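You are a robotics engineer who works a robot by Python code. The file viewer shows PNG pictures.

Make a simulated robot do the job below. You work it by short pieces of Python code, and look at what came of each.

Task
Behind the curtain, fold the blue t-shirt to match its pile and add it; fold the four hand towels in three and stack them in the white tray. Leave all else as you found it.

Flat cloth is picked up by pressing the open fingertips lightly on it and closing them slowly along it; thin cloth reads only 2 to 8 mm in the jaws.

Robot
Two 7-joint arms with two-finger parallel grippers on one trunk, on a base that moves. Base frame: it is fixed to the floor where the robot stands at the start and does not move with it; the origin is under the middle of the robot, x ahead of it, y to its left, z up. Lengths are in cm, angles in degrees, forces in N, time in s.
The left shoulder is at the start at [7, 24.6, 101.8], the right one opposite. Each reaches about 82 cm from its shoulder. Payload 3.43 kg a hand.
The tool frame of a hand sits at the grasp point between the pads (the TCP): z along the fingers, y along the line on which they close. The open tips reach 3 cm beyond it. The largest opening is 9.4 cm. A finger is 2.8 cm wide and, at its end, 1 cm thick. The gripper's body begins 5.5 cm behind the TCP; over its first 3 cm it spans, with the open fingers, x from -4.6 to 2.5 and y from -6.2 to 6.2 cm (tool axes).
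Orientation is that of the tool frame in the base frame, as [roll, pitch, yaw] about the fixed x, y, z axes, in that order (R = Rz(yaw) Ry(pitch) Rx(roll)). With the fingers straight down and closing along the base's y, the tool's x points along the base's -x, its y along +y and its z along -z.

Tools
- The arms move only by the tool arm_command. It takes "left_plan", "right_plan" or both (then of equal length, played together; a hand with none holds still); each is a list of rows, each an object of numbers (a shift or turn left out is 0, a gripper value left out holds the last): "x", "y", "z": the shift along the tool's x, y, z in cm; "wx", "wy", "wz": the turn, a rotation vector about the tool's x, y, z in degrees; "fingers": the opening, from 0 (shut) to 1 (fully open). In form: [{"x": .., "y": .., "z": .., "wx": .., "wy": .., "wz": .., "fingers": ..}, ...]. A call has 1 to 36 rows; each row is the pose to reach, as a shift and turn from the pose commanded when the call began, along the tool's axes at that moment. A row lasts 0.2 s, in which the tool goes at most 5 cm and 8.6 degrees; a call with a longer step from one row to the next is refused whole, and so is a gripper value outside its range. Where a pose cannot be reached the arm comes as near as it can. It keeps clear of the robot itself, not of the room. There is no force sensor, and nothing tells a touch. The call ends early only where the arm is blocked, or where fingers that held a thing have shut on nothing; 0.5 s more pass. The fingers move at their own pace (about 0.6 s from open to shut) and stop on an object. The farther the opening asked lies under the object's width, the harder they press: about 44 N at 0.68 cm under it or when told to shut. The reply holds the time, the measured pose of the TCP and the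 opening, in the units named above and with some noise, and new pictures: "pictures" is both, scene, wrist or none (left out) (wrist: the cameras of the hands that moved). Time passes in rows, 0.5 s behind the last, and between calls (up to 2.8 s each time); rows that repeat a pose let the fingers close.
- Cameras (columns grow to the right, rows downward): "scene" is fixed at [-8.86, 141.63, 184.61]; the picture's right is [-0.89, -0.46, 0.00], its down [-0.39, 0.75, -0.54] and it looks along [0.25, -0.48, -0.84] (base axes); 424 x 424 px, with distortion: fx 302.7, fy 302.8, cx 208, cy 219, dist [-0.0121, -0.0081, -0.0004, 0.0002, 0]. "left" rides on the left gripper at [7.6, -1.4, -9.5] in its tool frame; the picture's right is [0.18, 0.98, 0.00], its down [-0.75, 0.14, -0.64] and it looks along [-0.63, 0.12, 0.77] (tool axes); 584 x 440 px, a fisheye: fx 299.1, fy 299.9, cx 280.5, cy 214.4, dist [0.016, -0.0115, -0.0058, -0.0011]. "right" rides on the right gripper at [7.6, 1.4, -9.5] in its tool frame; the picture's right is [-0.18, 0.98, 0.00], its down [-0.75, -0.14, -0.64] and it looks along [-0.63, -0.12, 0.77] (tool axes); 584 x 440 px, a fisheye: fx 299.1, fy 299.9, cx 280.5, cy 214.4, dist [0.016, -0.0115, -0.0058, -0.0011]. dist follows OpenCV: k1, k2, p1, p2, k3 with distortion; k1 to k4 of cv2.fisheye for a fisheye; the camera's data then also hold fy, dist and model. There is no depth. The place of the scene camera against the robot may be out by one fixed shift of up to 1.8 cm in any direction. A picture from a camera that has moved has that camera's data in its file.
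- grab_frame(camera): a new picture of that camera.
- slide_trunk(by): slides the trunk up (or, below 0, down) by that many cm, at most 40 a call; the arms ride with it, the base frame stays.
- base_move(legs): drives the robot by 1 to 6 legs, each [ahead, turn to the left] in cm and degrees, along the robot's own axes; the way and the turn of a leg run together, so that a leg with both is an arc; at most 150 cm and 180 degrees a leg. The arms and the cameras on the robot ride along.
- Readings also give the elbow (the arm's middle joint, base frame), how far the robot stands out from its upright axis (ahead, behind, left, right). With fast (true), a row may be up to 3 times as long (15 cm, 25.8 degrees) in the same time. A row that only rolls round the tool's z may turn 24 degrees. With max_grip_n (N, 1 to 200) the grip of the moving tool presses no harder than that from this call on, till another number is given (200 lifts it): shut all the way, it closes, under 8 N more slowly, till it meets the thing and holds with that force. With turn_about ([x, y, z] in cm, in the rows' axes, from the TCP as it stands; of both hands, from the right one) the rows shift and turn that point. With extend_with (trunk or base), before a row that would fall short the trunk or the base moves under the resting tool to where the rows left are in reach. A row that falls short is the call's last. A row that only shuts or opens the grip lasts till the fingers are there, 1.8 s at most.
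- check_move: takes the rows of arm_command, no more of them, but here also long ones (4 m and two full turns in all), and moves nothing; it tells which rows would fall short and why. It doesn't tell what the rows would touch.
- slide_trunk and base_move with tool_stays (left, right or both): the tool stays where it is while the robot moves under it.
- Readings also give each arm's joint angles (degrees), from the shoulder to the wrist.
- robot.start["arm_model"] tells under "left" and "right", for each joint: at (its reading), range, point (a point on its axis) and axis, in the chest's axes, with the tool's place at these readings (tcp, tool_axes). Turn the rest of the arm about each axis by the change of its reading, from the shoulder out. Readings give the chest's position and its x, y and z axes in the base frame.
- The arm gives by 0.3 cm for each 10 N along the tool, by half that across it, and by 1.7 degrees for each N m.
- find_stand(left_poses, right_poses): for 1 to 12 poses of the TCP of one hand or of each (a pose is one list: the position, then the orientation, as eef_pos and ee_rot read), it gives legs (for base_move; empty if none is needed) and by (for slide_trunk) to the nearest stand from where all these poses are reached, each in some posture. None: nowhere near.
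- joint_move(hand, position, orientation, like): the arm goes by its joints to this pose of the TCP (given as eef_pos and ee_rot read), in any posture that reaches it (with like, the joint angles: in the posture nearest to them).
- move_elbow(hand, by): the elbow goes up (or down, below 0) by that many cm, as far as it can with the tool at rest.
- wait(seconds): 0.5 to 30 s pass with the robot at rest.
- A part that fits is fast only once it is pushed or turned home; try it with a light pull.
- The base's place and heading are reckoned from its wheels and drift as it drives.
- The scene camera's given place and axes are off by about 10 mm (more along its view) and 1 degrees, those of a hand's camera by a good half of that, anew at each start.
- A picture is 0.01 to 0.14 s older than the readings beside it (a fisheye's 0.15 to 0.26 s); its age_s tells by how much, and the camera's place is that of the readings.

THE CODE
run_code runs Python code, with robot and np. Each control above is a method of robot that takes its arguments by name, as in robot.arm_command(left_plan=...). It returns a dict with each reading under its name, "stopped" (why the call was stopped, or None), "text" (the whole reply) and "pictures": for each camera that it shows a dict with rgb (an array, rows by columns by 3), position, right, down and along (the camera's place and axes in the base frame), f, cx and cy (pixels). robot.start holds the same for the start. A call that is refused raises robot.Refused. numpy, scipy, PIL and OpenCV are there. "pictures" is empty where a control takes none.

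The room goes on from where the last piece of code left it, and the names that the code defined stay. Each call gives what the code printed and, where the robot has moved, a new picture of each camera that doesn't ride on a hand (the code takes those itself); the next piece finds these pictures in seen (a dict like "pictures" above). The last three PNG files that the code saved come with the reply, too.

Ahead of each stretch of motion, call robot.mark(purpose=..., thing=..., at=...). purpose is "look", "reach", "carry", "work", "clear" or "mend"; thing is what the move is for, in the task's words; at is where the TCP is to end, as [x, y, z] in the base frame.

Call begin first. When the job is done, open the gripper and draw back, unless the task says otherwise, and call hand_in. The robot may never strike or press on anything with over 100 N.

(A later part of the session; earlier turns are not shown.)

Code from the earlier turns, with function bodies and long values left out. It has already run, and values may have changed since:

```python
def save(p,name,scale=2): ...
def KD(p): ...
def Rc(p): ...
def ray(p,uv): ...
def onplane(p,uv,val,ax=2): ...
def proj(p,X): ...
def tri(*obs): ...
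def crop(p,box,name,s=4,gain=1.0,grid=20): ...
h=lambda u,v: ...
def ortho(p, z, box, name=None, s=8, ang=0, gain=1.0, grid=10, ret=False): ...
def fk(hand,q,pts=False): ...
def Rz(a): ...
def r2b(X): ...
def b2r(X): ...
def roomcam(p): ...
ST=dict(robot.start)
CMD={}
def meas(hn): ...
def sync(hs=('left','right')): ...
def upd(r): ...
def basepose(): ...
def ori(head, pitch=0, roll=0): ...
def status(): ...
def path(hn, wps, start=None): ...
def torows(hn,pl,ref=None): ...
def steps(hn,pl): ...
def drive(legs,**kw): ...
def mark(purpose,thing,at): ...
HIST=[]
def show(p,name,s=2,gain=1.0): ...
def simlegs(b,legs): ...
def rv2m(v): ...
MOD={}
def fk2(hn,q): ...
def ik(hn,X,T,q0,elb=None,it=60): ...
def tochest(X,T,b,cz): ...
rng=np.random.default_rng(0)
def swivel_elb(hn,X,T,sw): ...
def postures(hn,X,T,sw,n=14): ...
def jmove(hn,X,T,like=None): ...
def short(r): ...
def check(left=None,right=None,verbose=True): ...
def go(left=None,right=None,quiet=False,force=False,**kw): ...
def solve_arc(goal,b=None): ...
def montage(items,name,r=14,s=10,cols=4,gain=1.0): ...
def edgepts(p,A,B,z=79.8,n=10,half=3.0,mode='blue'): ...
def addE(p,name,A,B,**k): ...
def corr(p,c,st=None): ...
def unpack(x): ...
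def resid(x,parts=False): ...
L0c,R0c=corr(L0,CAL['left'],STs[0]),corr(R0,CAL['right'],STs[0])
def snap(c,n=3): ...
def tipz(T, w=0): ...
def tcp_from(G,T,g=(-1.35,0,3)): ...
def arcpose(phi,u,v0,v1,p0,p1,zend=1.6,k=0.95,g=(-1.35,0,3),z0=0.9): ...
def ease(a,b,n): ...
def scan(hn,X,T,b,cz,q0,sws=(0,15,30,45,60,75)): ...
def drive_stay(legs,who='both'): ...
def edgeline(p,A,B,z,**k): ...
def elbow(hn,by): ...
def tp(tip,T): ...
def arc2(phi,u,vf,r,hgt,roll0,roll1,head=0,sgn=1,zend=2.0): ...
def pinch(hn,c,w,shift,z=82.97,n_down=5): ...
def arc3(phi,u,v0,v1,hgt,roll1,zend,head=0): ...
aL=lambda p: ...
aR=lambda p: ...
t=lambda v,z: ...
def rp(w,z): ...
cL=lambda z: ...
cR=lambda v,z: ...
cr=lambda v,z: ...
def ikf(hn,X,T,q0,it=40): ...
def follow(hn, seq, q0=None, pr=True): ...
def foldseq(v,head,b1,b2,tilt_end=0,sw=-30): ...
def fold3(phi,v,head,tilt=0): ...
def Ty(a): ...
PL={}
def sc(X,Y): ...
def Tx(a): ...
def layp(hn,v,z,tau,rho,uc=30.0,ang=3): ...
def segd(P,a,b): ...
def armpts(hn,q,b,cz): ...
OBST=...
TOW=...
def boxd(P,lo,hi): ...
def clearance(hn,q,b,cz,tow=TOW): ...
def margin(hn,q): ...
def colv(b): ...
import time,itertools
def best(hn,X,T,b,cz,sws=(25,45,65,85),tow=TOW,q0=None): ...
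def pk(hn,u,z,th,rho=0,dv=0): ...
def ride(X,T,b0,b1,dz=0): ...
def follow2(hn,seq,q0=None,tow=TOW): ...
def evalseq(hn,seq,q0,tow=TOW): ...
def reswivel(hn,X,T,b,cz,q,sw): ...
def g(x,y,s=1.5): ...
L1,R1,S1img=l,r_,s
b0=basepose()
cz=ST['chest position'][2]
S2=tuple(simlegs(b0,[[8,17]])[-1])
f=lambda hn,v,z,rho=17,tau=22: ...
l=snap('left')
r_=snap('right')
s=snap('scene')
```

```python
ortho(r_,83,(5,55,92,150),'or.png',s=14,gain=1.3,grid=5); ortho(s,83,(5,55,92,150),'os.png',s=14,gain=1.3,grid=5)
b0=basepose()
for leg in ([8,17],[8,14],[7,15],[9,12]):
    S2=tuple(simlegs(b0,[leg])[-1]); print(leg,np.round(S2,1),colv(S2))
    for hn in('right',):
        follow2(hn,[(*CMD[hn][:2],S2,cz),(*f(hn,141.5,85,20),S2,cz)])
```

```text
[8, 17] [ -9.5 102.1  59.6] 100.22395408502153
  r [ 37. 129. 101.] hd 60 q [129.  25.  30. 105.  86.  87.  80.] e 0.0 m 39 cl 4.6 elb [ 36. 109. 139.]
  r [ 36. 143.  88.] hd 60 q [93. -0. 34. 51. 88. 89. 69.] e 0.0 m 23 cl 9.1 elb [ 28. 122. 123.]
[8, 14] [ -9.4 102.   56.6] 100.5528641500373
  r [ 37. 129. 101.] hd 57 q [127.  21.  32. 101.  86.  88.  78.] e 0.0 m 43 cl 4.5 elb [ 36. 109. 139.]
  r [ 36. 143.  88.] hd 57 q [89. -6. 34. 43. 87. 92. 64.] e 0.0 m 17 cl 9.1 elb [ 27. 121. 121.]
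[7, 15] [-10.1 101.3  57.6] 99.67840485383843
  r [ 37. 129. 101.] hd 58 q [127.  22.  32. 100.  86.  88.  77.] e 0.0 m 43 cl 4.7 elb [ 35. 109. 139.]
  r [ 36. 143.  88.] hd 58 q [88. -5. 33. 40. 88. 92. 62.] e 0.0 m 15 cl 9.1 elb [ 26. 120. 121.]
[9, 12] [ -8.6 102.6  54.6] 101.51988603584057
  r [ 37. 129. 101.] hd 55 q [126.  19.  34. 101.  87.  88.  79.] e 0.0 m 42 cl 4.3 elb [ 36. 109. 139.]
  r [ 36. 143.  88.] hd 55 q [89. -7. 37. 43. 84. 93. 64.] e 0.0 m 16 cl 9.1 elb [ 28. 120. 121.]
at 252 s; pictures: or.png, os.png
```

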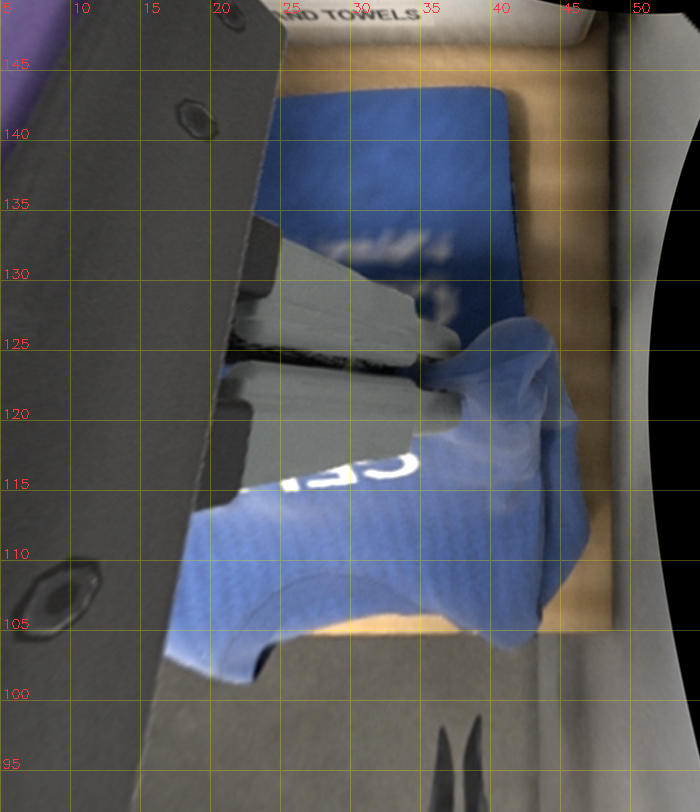

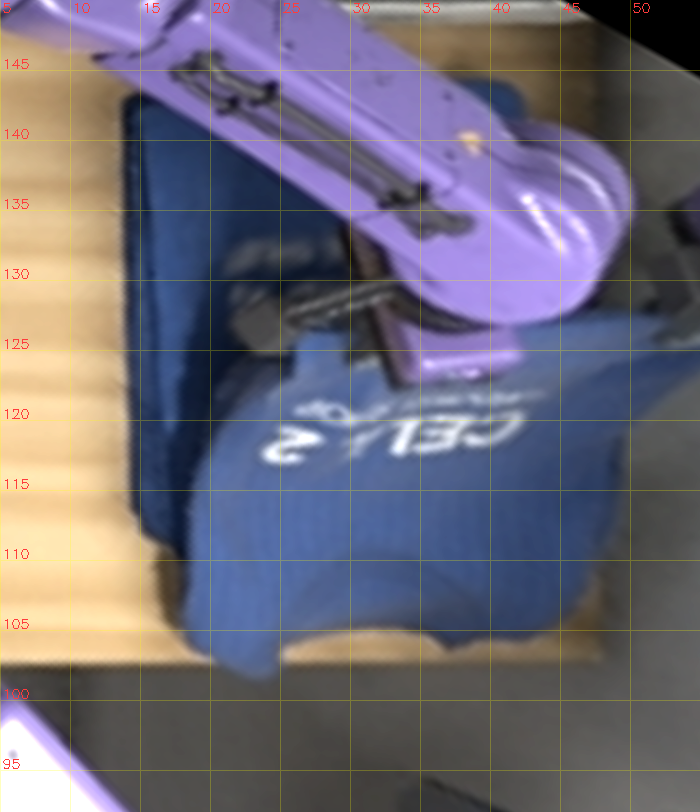

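```python
drive_stay([[7.5,17]])
for hn in('left','right'):
    PL[hn]=path(hn,[(6,*f(hn,137.5,90.5,18),0),(5,*f(hn,141.5,86.0,18),0)])
go(PL['left'],PL['right'])
l=snap('left'); r_=snap('right'); s=snap('scene')
show(l,'l.png',1.5,1.4); show(r_,'r.png',1.5,1.4); ortho(s,84,(5,55,92,150),'os.png',s=14,gain=1.3,grid=5)
```

```text
t 255.6 stopped stopped in leg 1: the robot was blocked (the scanner: something stands in the base's way); the commanded pose is now the measured one base [-12.16  97.65  48.9 ] chest z 124.22 out [64.0, 27.0, 43.0, 33.0]
  left [ 18.82 127.27 101.13] err [ 0.06 -0.09 -0.03] rot err 0.2 w 0.73 elbow [-17.08 146.6  126.  ] q [ 95.  28.  74. 107. -63. -59.  47.]
  right [ 37.21 128.51 101.1 ] err [ 0.01 -0.15 -0.06] rot err 0.2 w 0.73 elbow [ 29.28 106.08 135.1 ] q [117.   5.  36.  76.  91.  92.  63.]
t: 255.6
left_eef_pos: [47.59, 119.53, 101.13]
left_ee_rot: [-157.2, 15.6, 177.3]
left_width: 0.73
left_joint angles: [95.4, 28.5, 74.4, 106.6, -62.6, -58.9, 46.9]
left_elbow: [17.1, 146.6, 126.0]
right_eef_pos: [65.78, 116.5, 101.1]
right_ee_rot: [156.9, -15.8, -2.7]
right_width: 0.73
right_joint angles: [116.6, 5.4, 36.2, 75.9, 90.6, 92.2, 63.2]
right_elbow: [52.9, 96.5, 135.1]
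trunk travel left (down, up): [-82.2, 1.8]
robot x, y, heading: [10.63, 97.83, 35.6]
stands out: [64.0, 27.0, 43.0, 33.0]
chest position: [10.37, 97.76, 124.22]
chest axes: [[0.8152, 0.5791, -0.0002], [-0.5791, 0.8152, 0.0], [0.0002, 0.0001, 1.0]]
stopped in leg 1: the robot was blocked (the scanner: something stands in the base's way); the commanded pose is now the measured one
right hand would fall short: row 6, 7, 8, 9, 10, 11 (row 6: the arm is stretched; short by 1.1 cm and 0.0 degrees; no clear posture reaches the last pose from here; it does with the base 10.0 cm ahead and 0.0 to the left and the trunk moved by -15.0; with extend_with the robot looks for a place from which the rows are in reach)
Traceback (most recent call last):
  File "code95", line 5, in <module>
    go(PL['left'],PL['right'])
    ~~^^^^^^^^^^^^^^^^^^^^^^^^
  File "code9", line 23, in go
    if not force and not check(left,right,verbose=False): raise RuntimeError('not run: check failed')
                                                          ^^^^^^^^^^^^^^^^^^^^^^^^^^^^^^^^^^^^^^^^^^^
RuntimeError: not run: check failed
at 256 s; pictures: scene
```

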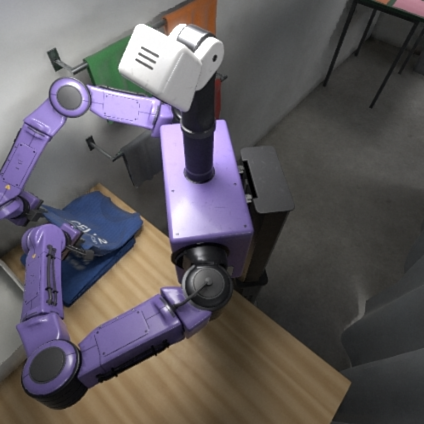

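```python
bb=(-14.54,95.91,42.5)
for z in (120,128,135):
    X=onplane(S1img,[h(510,299),h(578,298),h(606,428),h(527,432)],z); print(z,((X-[bb[0],bb[1],0])@Rz(bb[2])).round(1)[:,:2].tolist())
for z in (132,135,138):
    X=onplane(S1img,[h(353,241),h(487,240),h(516,470),h(352,472)],z); print('chest',z,((X-[bb[0],bb[1],0])@Rz(bb[2])).round(1)[:,:2].tolist())
P_=np.array([-13,136,10.])
for i,p in enumerate(HIST+[L0c,R0c]):
    o=np.array(p['position']); uv=proj(p,P_)[0]
    if o[1]<101 and 0<uv[0]<584 and 0<uv[1]<440:
        zz=o[2]+(P_[2]-o[2])*(101.6-o[1])/(P_[1]-o[1]); print(i,p.get('cam'),p.get('t'),o.round(0),uv.round(0),round(zz))
s=snap('scene',6); crop(s,(170,120,330,330),'c.png',s=5,gain=2.0)
print({k:v for k,v in robot.start.items() if k not in('pictures','arm_model','text')})
```

```text
120 [[-8.1, -17.0], [-17.9, -16.9], [-17.4, 5.4], [-7.6, 5.6]]
128 [[-6.1, -9.0], [-14.7, -8.9], [-14.2, 10.5], [-5.6, 10.7]]
135 [[-4.4, -2.0], [-11.8, -1.9], [-11.5, 15.0], [-4.0, 15.2]]
chest 132 [[13.2, -15.7], [-3.5, -15.3], [-3.1, 17.5], [12.6, 17.2]]
chest 135 [[12.9, -12.0], [-2.8, -11.7], [-2.4, 19.2], [12.3, 18.9]]
chest 138 [[12.6, -8.4], [-2.2, -8.1], [-1.8, 20.9], [12.0, 20.6]]
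1 left None [ 18.  50. 122.] [497.  54.] 55
2 right None [ 25.  14. 121.] [554.   1.] 41
3 left None [-50.   0. 136.] [ 70. 167.] 42
4 right None [-22.  19. 135.] [185. 214.] 47
5 left None [-39.  16. 111.] [ 76. 139.] 39
6 left None [-42.  93. 111.] [188.  62.] 91
7 right None [-26.  86. 135.] [273. 123.] 96
9 left 18.8 [-43.  94.  95.] [171.  51.] 78
11 left 20.4 [-44.  94.  91.] [166.  55.] 76
13 left 24.1 [-44.  94.  91.] [167.  54.] 76
133 left None [ 17.  50. 123.] [495.  55.] 55
{'stopped': None, 't': 0.0, 'left_eef_pos': [36.39, 46.07, 112.89], 'left_ee_rot': [180.0, 0.1, -180.0], 'left_width': 9.41, 'left_joint angles': [160.8, -17.5, -60.8, 93.5, 61.8, -112.1, -21.6], 'left_elbow': [17.7, 18.4, 128.1], 'right_eef_pos': [35.37, 5.84, 111.51], 'right_ee_rot': [-180.0, 0.0, -180.0], 'right_width': 9.41, 'right_joint angles': [146.1, 7.0, 77.9, 83.6, 106.8, 115.7, -146.0], 'right_elbow': [23.8, -25.3, 125.6], 'trunk travel left (down, up)': [-59.8, 24.2], 'robot x, y, heading': [0.07, -0.03, 0.0], 'stands out': [42.0, 27.0, 52.0, 32.0], 'chest position': [0.01, 0.01, 101.79], 'chest axes': [[1.0, 0.0, -0.0001], [0.0, 1.0, -0.0001], [0.0001, 0.0001, 1.0]]}
at 256 s; pictures: c.png
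```

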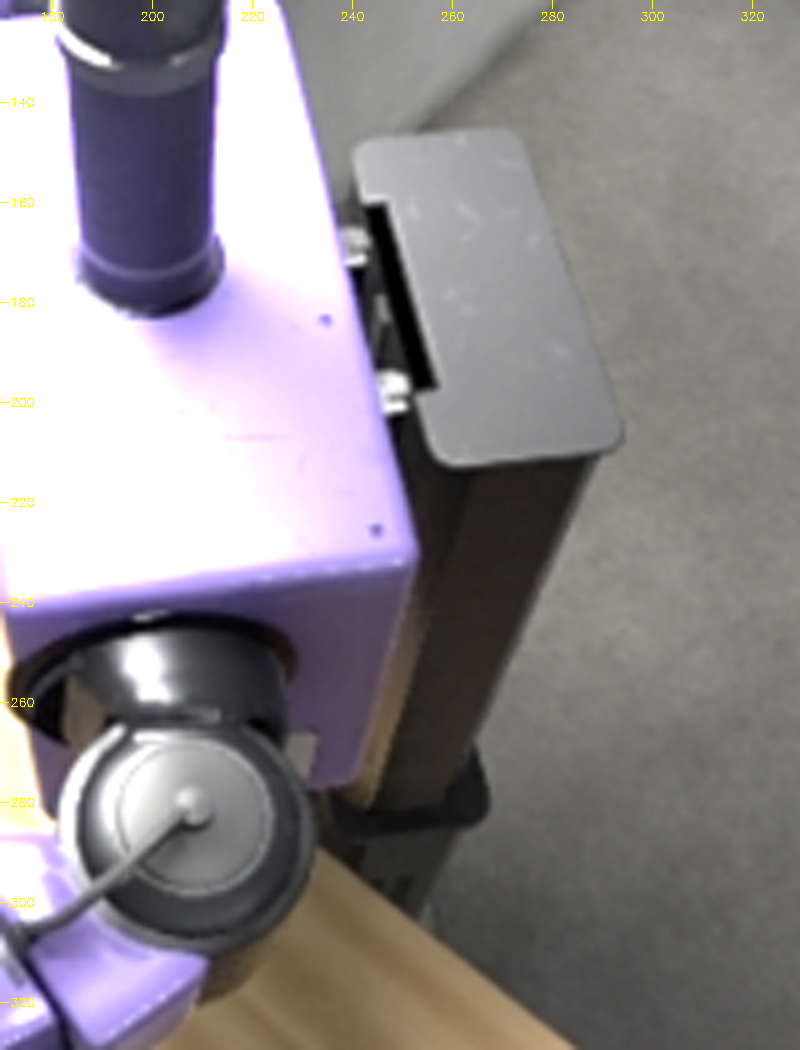

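```python
show(HIST[3],'a.png',1.5,2.0); show(HIST[4],'b.png',1.5,2.0); show(HIST[5],'c.png',1.5,2.0)
def colv(b): 
    a=np.radians(b[2]); return b[1]+max(x*np.sin(a)+y*np.cos(a) for x in(-6,-15) for y in(-10,10))
b0=basepose(); print(colv(b0))
for legs in ([[0,14],[5,3]],[[3,20]],[[2,12],[3,3]],[[4,22]]):
    sl=simlegs(b0,legs); S2=tuple(sl[-1]); print(legs,np.round(S2,1),max(colv(b) for b in sl))
    for czz in (124.2,114):
        for hn in('right','left'):
            follow2(hn,[(*CMD[hn][:2],S2,czz),(*f(hn,141.5,85,20),S2,czz)])
```

```text
99.7038899342232
[[0, 14], [5, 3]] [-10.  102.2  65.9] 100.7664662192019
  r [ 37. 129. 101.] hd 66 q [135.  33.  22. 111.  85.  85.  83.] e 0.0 m 33 cl 5.5 elb [ 37. 110. 140.]
  r [ 36. 143.  88.] hd 66 q [98. 10. 31. 63. 88. 84. 76.] e 0.0 m 33 cl 9.1 elb [ 30. 123. 126.]
  l [ 19. 127. 101.] hd 66 q [ 93.   6.  78.  98. -60. -61.  45.] e 0.0 m 29 cl 28.8 elb [-18. 145. 125.]
  l [ 18. 142.  88.] hd 66 q [ 74.  11.  78.  73. -60. -60.  11.] e 0.0 m 34 cl 30.3 elb [-21. 145. 116.]
  r [ 37. 129. 101.] hd 66 q [150.  33.  22. 112.  88.  98.  69.] e 0.0 m 20 cl 1.7 elb [ 35. 106. 134.]
  r [ 36. 143.  88.] hd 66 q [113.  13.  32.  74.  90.  92.  71.] e 0.0 m 36 cl 9.1 elb [ 31. 121. 123.]
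  l [ 19. 127. 101.] hd 66 q [103.   7.  85.  99. -47. -70.  48.] e 0.0 m 30 cl 28.8 elb [-19. 145. 120.]
  l [ 18. 142.  88.] hd 66 q [ 84.  15.  81.  83. -54. -67.  21.] e 0.0 m 38 cl 30.3 elb [-22. 147. 111.]
[[3, 20]] [-10.6 100.2  68.9] 99.7038899342232
  r [ 37. 129. 101.] hd 69 q [136.  34.  20. 110.  85.  86.  81.] e 0.0 m 34 cl 5.4 elb [ 36. 110. 140.]
  r [ 36. 143.  88.] hd 69 q [97. 12. 31. 60. 89. 85. 74.] e 0.0 m 35 cl 9.1 elb [ 29. 123. 125.]
  l [ 19. 127. 101.] hd 69 q [ 91.   2.  79.  92. -57. -65.  39.] e 0.0 m 25 cl 28.8 elb [-19. 142. 124.]
  l [ 18. 142.  88.] hd 69 q [ 72.   4.  80.  62. -56. -65.   6.] e 0.0 m 27 cl 30.3 elb [-20. 141. 115.]
  r [ 37. 129. 101.] hd 69 q [151.  34.  19. 110.  88.  99.  68.] e 0.0 m 19 cl 1.7 elb [ 35. 106. 134.]
  r [ 36. 143.  88.] hd 69 q [112.  15.  30.  71.  90.  92.  70.] e 0.0 m 38 cl 9.1 elb [ 30. 121. 122.]
  l [ 19. 127. 101.] hd 69 q [102.   4.  86.  92. -44. -73.  43.] e 0.0 m 27 cl 28.8 elb [-20. 142. 120.]
  l [ 18. 142.  88.] hd 69 q [ 83.   9.  83.  73. -51. -71.  16.] e 0.0 m 32 cl 30.3 elb [-22. 143. 110.]
[[2, 12], [3, 3]] [ -9.6 101.9  63.9] 100.95436974958234
  r [ 37. 129. 101.] hd 64 q [133.  30.  24. 109.  86.  86.  82.] e 0.0 m 35 cl 5.2 elb [ 37. 110. 140.]
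  r [ 36. 143.  88.] hd 64 q [96.  6. 32. 59. 89. 86. 73.] e 0.0 m 29 cl 9.1 elb [ 30. 123. 125.]
  l [ 19. 127. 101.] hd 64 q [ 94.   9.  77. 101. -61. -60.  46.] e 0.0 m 32 cl 28.8 elb [-18. 146. 125.]
  l [ 18. 142.  88.] hd 64 q [ 75.  15.  77.  76. -61. -58.  12.] e 0.0 m 38 cl 30.3 elb [-21. 146. 116.]
  r [ 37. 129. 101.] hd 64 q [148.  30.  25. 110.  89.  98.  69.] e 0.0 m 22 cl 1.7 elb [ 35. 106. 134.]
  r [ 36. 143.  88.] hd 64 q [111.   9.  32.  70.  90.  93.  70.] e 0.0 m 32 cl 9.1 elb [ 31. 121. 122.]
  l [ 19. 127. 101.] hd 64 q [104.  11.  85. 102. -47. -70.  49.] e 0.0 m 34 cl 28.8 elb [-18. 146. 121.]
  l [ 18. 142.  88.] hd 64 q [ 85.  19.  80.  86. -55. -66.  22.] e 0.0 m 42 cl 30.3 elb [-22. 147. 111.]
[[4, 22]] [-10.2 101.1  70.9] 99.7038899342232
  r [ 37. 129. 101.] hd 71 q [139.  38.  16. 114.  83.  85.  84.] e 0.0 m 30 cl 5.5 elb [ 37. 111. 140.]
  r [ 36. 143.  88.] hd 71 q [100.  16.  30.  67.  88.  83.  78.] e 0.0 m 39 cl 9.1 elb [ 31. 124. 126.]
  l [ 19. 127. 101.] hd 71 q [ 91.   0.  79.  92. -57. -65.  39.] e 0.0 m 23 cl 28.8 elb [-19. 142. 124.]
  l [ 18. 142.  88.] hd 71 q [ 72.   2.  80.  63. -57. -65.   6.] e 0.0 m 25 cl 30.3 elb [-20. 141. 115.]
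  r [ 37. 129. 101.] hd 71 q [154.  39.  17. 115.  84. 101.  70.] e 0.0 m 16 cl 0.6 elb [ 36. 106. 133.]
  r [ 36. 143.  88.] hd 71 q [114.  20.  31.  77.  86.  92.  73.] e 0.0 m 43 cl 9.1 elb [ 32. 122. 123.]
  l [ 19. 127. 101.] hd 71 q [102.   1.  86.  92. -44. -73.  43.] e 0.0 m 24 cl 28.8 elb [-20. 142. 120.]
  l [ 18. 142.  88.] hd 71 q [ 83.   7.  83.  73. -51. -71.  16.] e 0.0 m 30 cl 30.3 elb [-22. 143. 110.]
at 256 s; pictures: a.png, b.png, c.png
```

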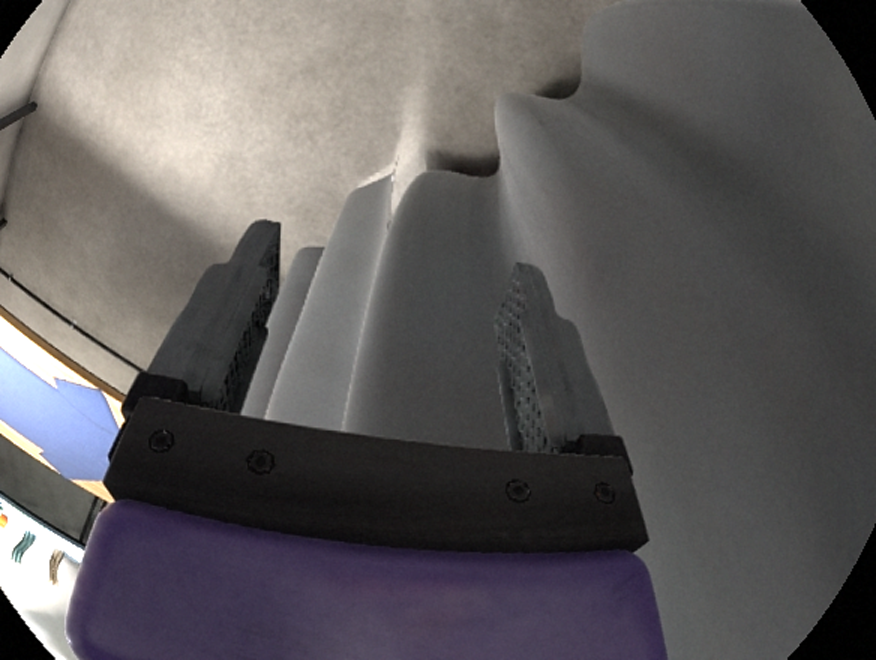

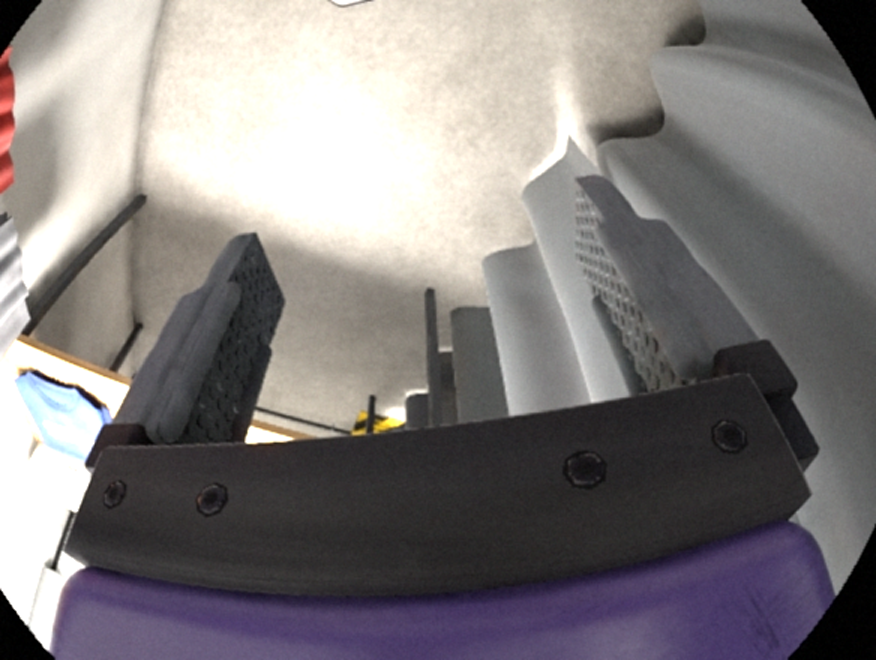

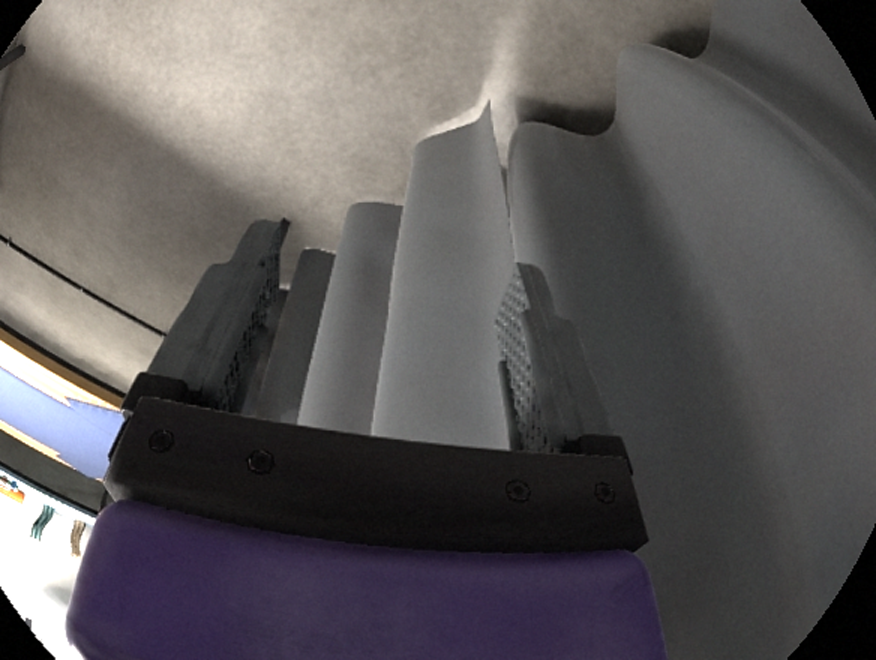

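```python
drive_stay([[2.4,19]])
for hn in('left','right'):
    PL[hn]=path(hn,[(6,*f(hn,137.5,90.5,18),0),(5,*f(hn,141.5,86.0,18),0)])
go(PL['left'],PL['right'])
l=snap('left'); r_=snap('right'); s=snap('scene')
show(l,'l.png',1.5,1.4); show(r_,'r.png',1.5,1.4); ortho(s,84,(5,55,92,150),'os.png',s=14,gain=1.3,grid=5)
```

```text
t 259.4 stopped None base [-10.58  99.74  67.9 ] chest z 124.33 out [54.0, 27.0, 31.0, 47.0]
  left [ 18.87 127.29 101.11] err [ 0.06  0.01 -0.02] rot err 0.3 w 0.73 elbow [-19.01 141.73 124.7 ] q [ 92.   3.  78.  91. -56. -64.  38.]
  right [ 37.24 128.51 101.07] err [ 0.03  0.01 -0.03] rot err 0.2 w 0.73 elbow [ 35.66 109.54 139.4 ] q [133.  33.  22. 106.  84.  86.  80.]
t 262.1 stopped None base [-10.58  99.74  67.9 ] chest z 124.34 out [66.0, 27.0, 31.0, 36.0]
  left [ 17.67 141.73  88.78] err [-0.02 -0.09  0.13] rot err 0.5 w 0.76 elbow [-19.71 140.74 116.  ] q [ 74.   4.  79.  60. -52. -68.   6.]
  right [ 36.1  143.01  88.73] err [-0.05 -0.1   0.08] rot err 0.2 w 0.76 elbow [ 28.61 121.95 124.7 ] q [96. 10. 32. 55. 90. 88. 68.]
at 262 s; pictures: scene, l.png, r.png, os.png
```

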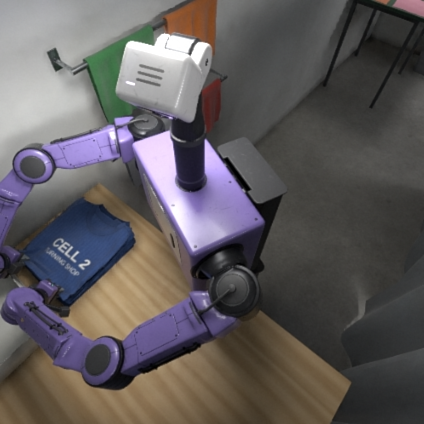

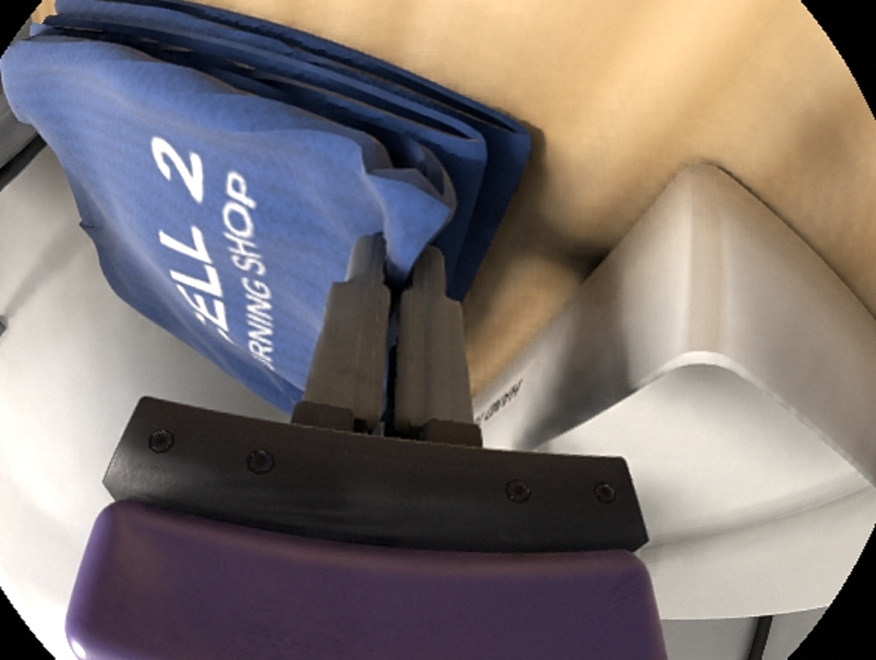

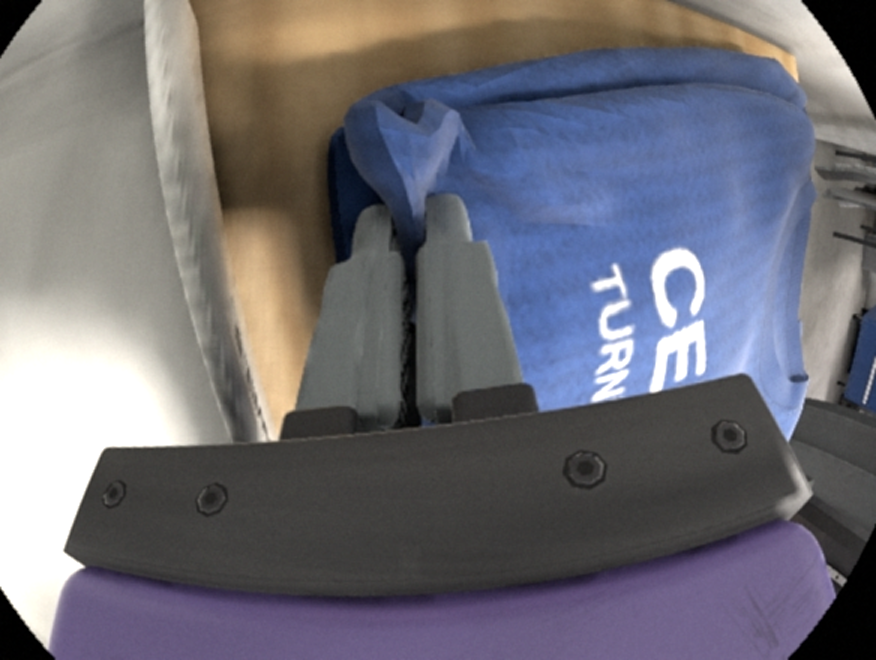

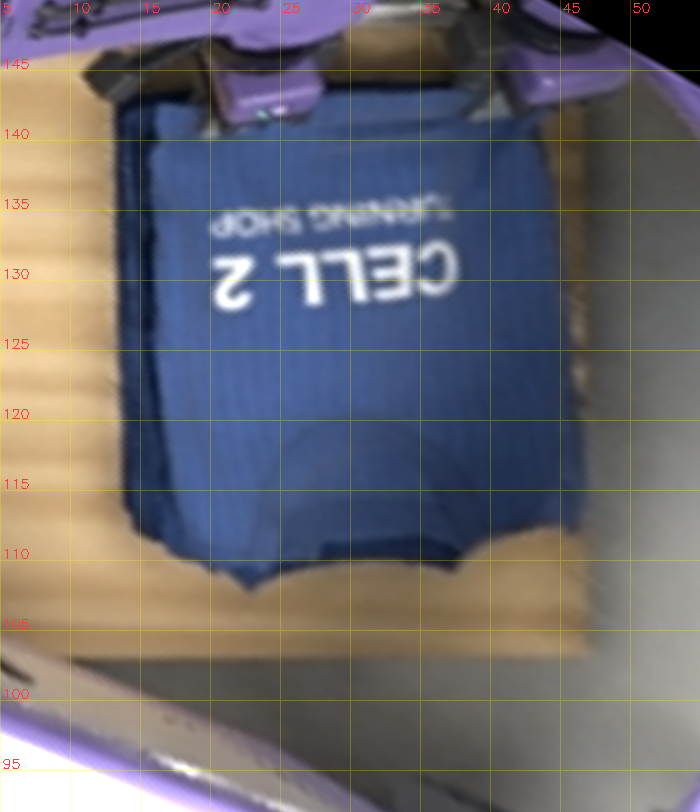

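```python
mark('clear','blue t-shirt: let go on the pile',[28,135,103])
for hn in('left','right'):
    PL[hn]=path(hn,[(3,*f(hn,142.0,86.3,17,21),2.6),(3,*f(hn,143.8,87.3,14,17),2.8),(3,*f(hn,143.3,92.5,12,12),3.5),(5,*f(hn,135,101,10,0),4.5)])
go(PL['left'],PL['right'])
l=snap('left'); r_=snap('right'); s=snap('scene')
show(l,'l.png',1.5,1.2); show(r_,'r.png',1.5,1.2); ortho(r_,84.5,(5,55,92,150),'os.png',s=14,gain=1.3,grid=5)
```

```text
t 266.3 stopped None base [-10.58  99.74  67.9 ] chest z 124.34 out [57.0, 27.0, 31.0, 52.0]
  left [ 18.62 134.32 103.93] err [-0.01  0.02 -0.02] rot err 0.1 w 4.46 elbow [-16.85 139.98 130.1 ] q [103.  -2.  74.  85. -56. -78.  43.]
  right [ 37.07 135.59 103.98] err [-0.01 -0.    0.03] rot err 0.2 w 4.62 elbow [ 38.54 105.6  137.7 ] q [134.  44.  31. 104.  85.  75.  85.]
at 266 s; pictures: scene, l.png, r.png, os.png
```

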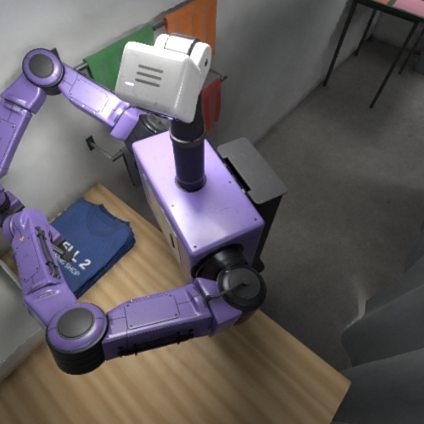

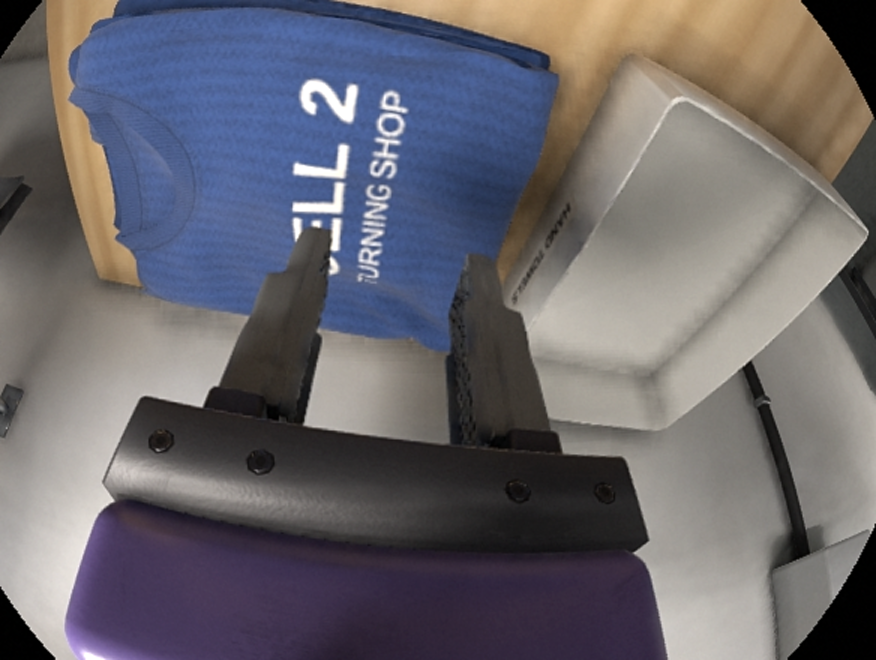

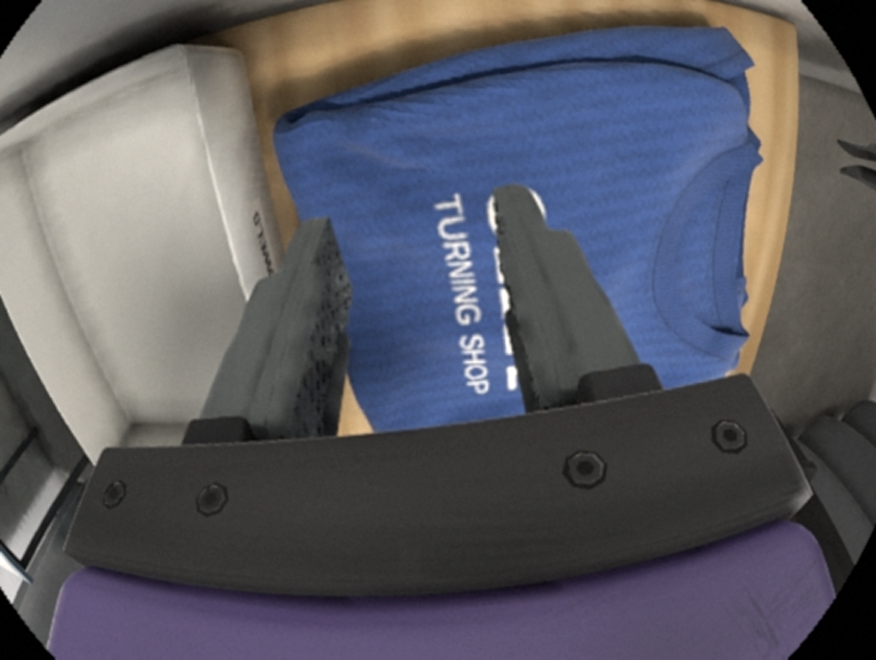

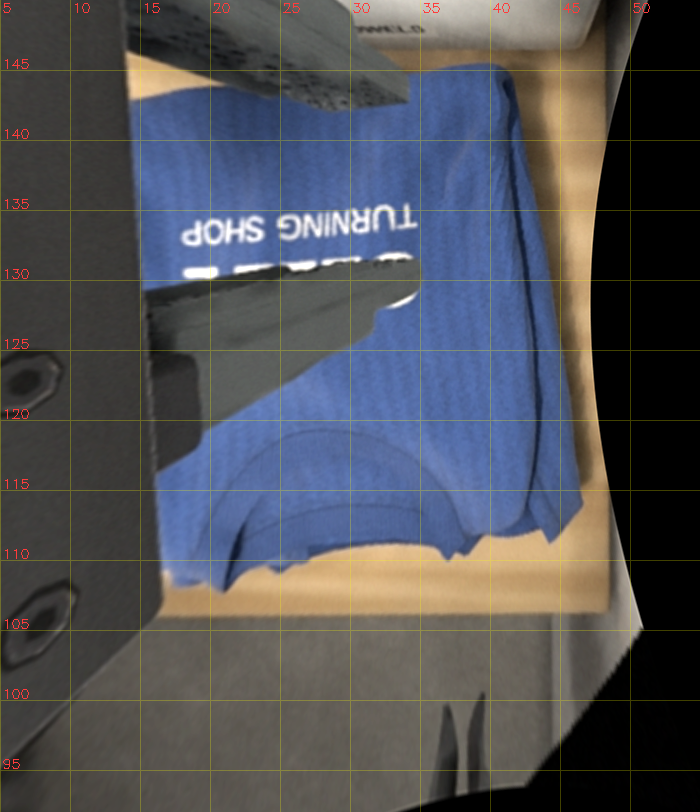

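```python
SHIRT_DONE=(l,r_,s)
BOX={'table':((-68.5,101.8,75.5),(49.6,176.2,80)),'pile':((14,107,80),(47,145,87)),'trayF':((11.8,148.3,80),(46.9,149.3,89.3)),'trayB':((11.8,174,80),(46.9,175,89.3)),'trayL':((11.7,148.3,80),(12.7,175,89.3)),'trayR':((46,148.3,80),(47,175,89.3))}
def clear2(hn,q,b,cz,tow=TOW,skip_hand=False):
    P,r=armpts(hn,q,b,cz)
    if skip_hand: P,r=P[:17],r[:17]
    d={'wall':(51.2-P[:,0]-r).min(),'curtain':(P[:,0]+73-r).min()}
    d['rail']=min((segd(P,np.array(a,float),np.array(c,float))-r-rr).min() for a,c,rr in OBST)
    for k,(u0,v0,v1,z0,z1) in tow.items(): d[k]=(boxd(P,(u0,v0,z0),(u0+5,v1,z1))-r).min()
    for k,(lo,hi) in BOX.items(): d[k]=(boxd(P,lo,hi)-r).min()
    k=min(d,key=d.get); return d[k],k
def follow2(hn,seq,q0=None,tow=TOW,pr=True,skip_hand=True):
    out=follow(hn,seq,q0,pr=False)
    if pr:
        for (X,T,b,cz),(q,e,E) in zip(seq,out):
            c,k=clear2(hn,q,b,cz,tow,skip_hand); print(' ',hn[0],(np.array(X)+3*T[:,2]).round(0),'hd %.0f'%b[2],'q',q.round(0),'e %.1f m %.0f cl %.1f %s'%(e,margin(hn,q),c,k),'elb',E.round(0))
    return out
def two(hn,c,yaw,pitch,sp=20,out=0):
    # both-hand pose: tips centre c, facing direction yaw, fingers pitched forward from straight down, cameras outward; out>0: fingers point to the right
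    sg=1 if hn=='left' else -1
    T=Rz(yaw)@Ty(-pitch)@Tx(-out)@ori(-90*sg); return tp(np.array(c,float)+Rz(yaw)@[0,sg*sp/2,0],T),T
def rel(b,ahead,left,z): return np.r_[np.array(b[:2])+Rz(b[2])[:2,:2]@[ahead,left],z]
b0=basepose(); cz=124.3
G=(-26,66,12)
for hn in('left','right'):
    seq=[(*two(hn,rel(b0,48,0,108),b0[2],30),b0,cz),(*two(hn,rel(G,48,0,108),G[2],30),G,cz),(*two(hn,rel(G,48,0,84),G[2],30),G,cz-24),(*two(hn,rel(G,52,0,78),5,80),G,cz-24),(*two(hn,(36.5,80.8,80),0,130),G,cz-24)]
    follow2(hn,seq)
```

```text
l [ -2. 148. 108.] hd 68 q [120.  41.  67. 127. -80. -85.  23.] e 0.0 m 17 cl 27.7 curtain elb [-38. 141. 135.]
  l [ 19.  86. 108.] hd 12 q [120.  41.  67. 127. -80. -85.  23.] e 0.0 m 17 cl 24.5 green elb [ -7. 112. 135.]
  l [19. 86. 84.] hd 12 q [120.  41.  67. 127. -80. -85.  23.] e 0.0 m 17 cl 15.7 table elb [ -7. 112. 111.]
  l [24. 87. 78.] hd 12 q [ 111.   22.   34.  128. -152. -104.   82.] e 0.0 m 12 cl 8.2 table elb [ -0. 106. 108.]
  l [36. 91. 80.] hd 12 q [  86.   -3.   14.   65. -146. -136.  132.] e 0.0 m 18 cl 2.8 table elb [ 4. 95. 95.]
  r [ 17. 140. 108.] hd 68 q [130.  36.  57. 127.  59.  75. 160.] e 0.0 m 12 cl 4.9 rail elb [ 36. 110. 139.]
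  r [ 23.  66. 108.] hd 12 q [122.  40.  64. 127.  53.  83. 155.] e 0.0 m 17 cl 20.5 orange elb [ 10.  32. 136.]
  r [23. 66. 84.] hd 12 q [120.  40.  66. 127.  51.  84. 154.] e 0.0 m 17 cl 16.5 red elb [ 10.  31. 111.]
  r [26. 67. 78.] hd 12 q [ 76.  35.  67. 126. -60. 127. 155.] e 0.0 m 17 cl 15.4 red elb [13. 34. 93.]
  r [36. 71. 80.] hd 12 q [ 70.   8.  53.  67. -97. 142. 165.] e 0.0 m 7 cl 12.2 grey elb [12. 47. 89.]
at 266 s; pictures: none, as the robot has not moved
```

```python
CAMS={'left':-90,'right':90}
def two(hn,c,yaw,pitch,sp=20,out=0,cam=None):
    sg=1 if hn=='left' else -1
    T=Rz(yaw)@Ty(-pitch)@Tx(-out)@ori(CAMS[hn] if cam is None else cam); return tp(np.array(c,float)+Rz(yaw)@[0,sg*sp/2,0],T),T
TS=(-2,101.5,72)
def cyc(hn,cam,G=(-28,70,8),vc=80.8,low=True):
    t=lambda *a,**k: two(hn,*a,cam=cam,**k)
    czg=98 if low else 124; zg=80 if low else 114; ug=36.5 if low else 41
    return [(*t(rel(G,52,0,zg+5),G[2],95),G,czg),(*t((ug,vc,zg),0,130 if low else 122),G,czg),(*t(rel(G,50,0,zg+4),G[2],100),G,czg),(*t(rel(G,42,0,zg+6),G[2],60),G,czg),
     (*t(rel(G,56,0,czg+6),G[2],70),G,czg),(*t(rel(TS,56,0,130),TS[2],70),TS,124),(*t((28.5,170,128),90,65),TS,124),(*t((28.5,150,112),90,35),TS,124),(*t((28.5,171,97),90,45),TS,124),(*t((28.5,153.5,84),90,15),TS,124),(*t(rel(TS,52,0,108),TS[2],60),TS,124)]
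def allsol(hn,X,T,b,cz,sw,n=14):
    Xc,Tc=tochest(X,T,b,cz); el=swivel_elb(hn,Xc,Tc,sw); lim=MOD[hn][4]; res=[]
    for i in range(n):
        q0=rng.uniform(lim[:,0]*.7,lim[:,1]*.7); q0[0]=rng.uniform(0,120); q0[1]=rng.uniform(0,50); q0[3]=90; q0[2]=rng.uniform(20,140)
        q,e,E=ik(hn,Xc,Tc,q0,el)
        if e<.1 and np.linalg.norm(E-el)<3 and not any(np.abs(q-r).max()<12 for r in res): res.append(q)
    return res
t0=time.time()
for hn in('left','right'):
    for cam in(-90,90):
        seq=cyc(hn,cam)
        for sw in (150,115):
            for q in allsol(hn,*seq[0],sw):
                out=follow(hn,seq,q,pr=False)
                print(hn,cam,sw,q.round(0),'m',[round(margin(hn,o[0])-10*o[1]) for o in out],'cl',[round(clear2(hn,o[0],s_[2],s_[3],TOW,True)[0]) for o,s_ in zip(out,seq)],'j6max',round(max(abs(o[0][5]) for o in out)))
print(time.time()-t0)
```

```text
left -90 150 [  9.  29. 134. 132. 146. -71.  -4.] m [12, 24, 13, -70, -94, -94, -85, -189, -88, -138, -50] cl [-7, -7, -7, 7, 7, 16, 23, 14, 16, 7, 11] j6max 139
left -90 150 [  9.  29. 134. 132. -73.  71. 136.] m [12, -101, 13, -62, 20, 20, 25, 24, 21, 23, 10] cl [-7, -4, 1, 9, 12, 34, 27, 27, 17, 9, 28] j6max 140
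left -90 115 [ 46.  45. 100. 132. -72.  99. 146.] m [12, -100, 13, -62, 20, 20, 25, 24, 21, 23, 10] cl [-4, -4, 1, 9, 12, 34, 27, 27, 17, 9, 28] j6max 140
left 90 150 [  5.  25. 137. 132. 143. -67. 171.] m [4, -290, -2, -70, -94, -94, -85, -189, -88, -138, -50] cl [-5, -7, -3, 7, 7, 16, 23, 14, 16, 7, 11] j6max 139
left 90 150 [  9.  29. 134. 132. -73.  71. -44.] m [12, 28, 13, -61, 16, 18, 21, 17, 19, 21, 10] cl [-7, -7, -7, -7, 5, 32, 27, 27, 17, 9, 24] j6max 147
left 90 115 [ 46.  45. 100. 132. -72.  99. -34.] m [12, 44, 13, -61, 16, 18, 21, 17, 19, 21, 10] cl [-4, -6, -7, -5, 6, 32, 27, 27, 17, 9, 24] j6max 147
right -90 150 [  9.  29. 134. 132. -73.  71. -44.] m [12, 25, 13, -60, 16, 18, 18, 23, 25, 36, 10] cl [25, 12, 26, 28, 19, 0, 0, -7, 4, -1, -3] j6max 143
right -90 150 [  5.  25. 137. 132. 143. -67. 171.] m [4, -227, -2, -69, -93, -93, -349, -264, -307, -336, -50] cl [25, 12, 27, 31, 24, 9, 10, 5, 7, 4, 5] j6max 118
right -90 115 [ 46.  45. 100. 132. -72.  99. -34.] m [12, 40, 13, -60, 17, 18, 18, 23, 25, 36, 10] cl [25, 12, 26, 25, 19, 0, 0, -7, 4, -1, -3] j6max 147
right 90 150 [  9.  29. 134. 132. 146. -71.  -4.] m [12, 22, 13, -70, -93, -93, -349, -264, -307, -336, -50] cl [25, 12, 26, 31, 24, 9, 10, 5, 7, 4, 5] j6max 118
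right 90 150 [  9.  29. 134. 132. -73.  71. 136.] m [12, -12, 13, -62, 20, 20, 18, 23, 25, 36, 10] cl [25, 12, 22, 22, 20, -2, 0, -7, 4, -1, -3] j6max 134
right 90 115 [ 46.  45. 100. 132. -72.  99. 146.] m [12, -9, 13, -62, 20, 20, 20, 25, 27, 38, 10] cl [25, 12, 21, 21, 20, -3, 0, -7, 4, -1, -3] j6max 132
5.335695028305054
at 266 s; pictures: none, as the robot has not moved
```

```python
def table(hn,poses,q0,sws,tow=TOW):
    for X,T,b,cz in poses:
        Xc,Tc=tochest(X,T,b,cz); print(hn,(X+3*T[:,2]).round(0),np.round(b),cz)
        for sw in sws:
            q,e,E=ik(hn,Xc,Tc,q0,swivel_elb(hn,Xc,Tc,sw),it=80); c,k=clear2(hn,q,b,cz,tow,True)
            print('    sw',sw,q.round(0),'e %.1f m %.0f cl %.1f %s'%(e,margin(hn,q),c,k),(Rz(b[2])@E+[b[0],b[1],cz]).round(0))
seq=cyc('right',90)
table('right',seq[5:10],np.array([90,20,80,90,40,70,60.]),(20,50,90,130,150))
table('right',[(*two('right',(36.5,80.8,80),0,125),G_,c_) for G_ in((-28,70,8),(-26,62,15),(-22,66,20)) for c_ in (85,98)],np.array([40,30,100,100,-72,90,140.]),(50,90,130))
```

```text
right [ 25. 152. 130.] [ -2. 102.  72.] 124
    sw 20 [155.  32.  51. 124.  41.  70. 171.] e 0.4 m 1 cl 3.0 rail [ 40. 108. 147.]
    sw 50 [149.  36.  58. 124.  37.  76. 167.] e 0.0 m 5 cl 2.0 wall [ 42. 109. 145.]
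    sw 90 [101.  42. 104. 124.   5. 109. 131.] e 0.0 m 20 cl -3.0 wall [ 47. 117. 129.]
    sw 130 [ 64.  22. 140. 124. -36. 132.  88.] e 0.0 m 7 cl 4.1 wall [ 40. 122. 114.]
    sw 150 [ 56.  12. 146. 124. -48. 135.  75.] e 0.8 m 1 cl 8.8 wall [ 35. 123. 110.]
right [ 38. 170. 128.] [ -2. 102.  72.] 124
    sw 20 [140.  18.  24.  74. 149.  11.  86.] e 0.0 m 15 cl 6.7 wall [ 37. 117. 144.]
    sw 50 [132.  29.  44.  74.  99.  22. 113.] e 0.0 m 38 cl 2.6 wall [ 42. 117. 140.]
    sw 90 [104.  39.  91.  74.  60.  48. 105.] e 0.0 m 49 cl -1.8 wall [ 46. 118. 130.]
    sw 130 [ 76.  28. 137.  74.  28.  71.  84.] e 0.0 m 10 cl 1.1 wall [ 43. 122. 120.]
    sw 150 [ 72.  24. 146.  74.  21.  75.  79.] e 0.0 m 1 cl 2.7 wall [ 41. 123. 118.]
right [ 38. 150. 112.] [ -2. 102.  72.] 124
    sw 20 [159.  20.   7. 111. 151.  20.  82.] e 0.0 m 11 cl 5.4 rail [ 37. 109. 149.]
    sw 50 [151.  44.  25. 111.  96.  40. 110.] e 0.0 m 19 cl -1.7 wall [ 46. 107. 142.]
    sw 90 [100.  65.  89. 111.  57.  77. 100.] e 0.0 m 33 cl -7.7 wall [ 52. 107. 126.]
    sw 130 [ 52.  51. 146. 111.  26. 107.  79.] e 0.1 m 1 cl -5.0 wall [ 49. 110. 114.]
    sw 150 [ 52.  51. 146. 111.  26. 107.  79.] e 0.4 m 1 cl -4.9 wall [ 49. 110. 114.]
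right [ 38. 171.  97.] [ -2. 102.  72.] 124
    sw 20 [104.  12.  29.  55. 138.  14.  88.] e 0.0 m 26 cl 6.7 wall [ 37. 126. 129.]
    sw 50 [ 98.  20.  49.  55. 100.  23. 103.] e 0.0 m 30 cl 4.4 wall [ 40. 125. 126.]
    sw 90 [79. 27. 90. 55. 61. 42. 98.] e 0.0 m 30 cl 2.4 wall [ 42. 123. 119.]
    sw 130 [ 59.  20. 132.  55.  30.  59.  80.] e 0.0 m 15 cl 5.4 wall [ 39. 122. 111.]
    sw 150 [ 54.  15. 146.  55.  19.  64.  72.] e 0.0 m 1 cl 6.7 wall [ 37. 122. 109.]
right [ 38. 154.  84.] [ -2. 102.  72.] 124
    sw 20 [108.  13.  17.  76. 138.  27.  87.] e 0.0 m 26 cl 6.4 wall [ 38. 125. 130.]
    sw 50 [ 98.  30.  42.  76.  94.  43. 101.] e 0.0 m 51 cl 0.5 wall [ 44. 122. 126.]
    sw 90 [69. 40. 90. 76. 53. 69. 92.] e 0.0 m 51 cl -2.0 wall [ 46. 117. 116.]
    sw 130 [ 40.  30. 137.  76.  16.  93.  71.] e 0.0 m 10 cl 2.8 wall [ 41. 114. 106.]
    sw 150 [ 36.  25. 146.  76.   7.  98.  65.] e 0.0 m 1 cl 4.8 wall [ 39. 114. 104.]
right [36. 71. 80.] [-28  70   8] 85
    sw 50 [103.  12.  44.  94. -69. 135. 171.] e 0.0 m 1 cl 12.3 grey [11. 47. 90.]
    sw 90 [ 75.  27.  79.  94. -88. 110. 164.] e 0.0 m 8 cl 12.3 grey [10. 40. 77.]
    sw 130 [  41.   21.  119.   94. -101.   78.  166.] e 0.0 m 6 cl 12.3 grey [ 3. 41. 65.]
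right [36. 71. 80.] [-28  70   8] 98
    sw 50 [ 82.   7.  44.  75. -81. 137. 171.] e 1.0 m 1 cl 12.3 grey [11. 49. 92.]
    sw 90 [ 64.  18.  73.  75. -97. 117. 171.] e 0.8 m 1 cl 12.3 grey [ 8. 44. 85.]
    sw 130 [  47.   19.   97.   75. -109.   98.  171.] e 2.2 m 1 cl 12.3 grey [ 4. 43. 79.]
right [36. 71. 80.] [-26  62  15] 85
    sw 50 [103.   8.  45.  93. -73. 147. 158.] e 0.0 m 14 cl 11.9 red [15. 46. 89.]
    sw 90 [ 75.  22.  79.  93. -91. 122. 152.] e 0.0 m 20 cl 12.3 grey [15. 39. 77.]
    sw 130 [  43.   18.  116.   93. -104.   88.  156.] e 0.0 m 16 cl 12.3 grey [ 8. 39. 65.]
right [36. 71. 80.] [-26  62  15] 98
    sw 50 [ 84.   0.  39.  74. -79. 151. 163.] e 0.0 m 9 cl 12.3 grey [14. 49. 93.]
    sw 90 [  63.   14.   73.   74. -100.  126.  162.] e 0.0 m 10 cl 12.3 grey [13. 42. 84.]
    sw 130 [  37.   13.  111.   74. -118.   96.  171.] e 0.0 m 1 cl 12.3 grey [ 6. 41. 76.]
right [36. 71. 80.] [-22  66  20] 85
    sw 50 [  95.   29.   54.  112. -107.  163.  129.] e 0.0 m 1 cl 6.0 red [22. 43. 86.]
    sw 90 [  74.   37.   76.  112. -103.  135.  139.] e 0.0 m 29 cl 7.5 red [20. 39. 78.]
    sw 130 [  32.   32.  121.  112. -108.   93.  149.] e 0.0 m 23 cl 12.3 grey [12. 38. 64.]
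right [36. 71. 80.] [-22  66  20] 98
    sw 50 [  73.   25.   57.   93. -120.  163.  134.] e 0.0 m 1 cl 7.5 red [21. 45. 89.]
    sw 90 [  62.   30.   72.   93. -115.  142.  146.] e 0.0 m 22 cl 9.4 red [19. 42. 85.]
    sw 130 [  27.   28.  115.   93. -122.  101.  163.] e 0.0 m 9 cl 12.3 grey [ 9. 39. 75.]
at 266 s; pictures: none, as the robot has not moved
```

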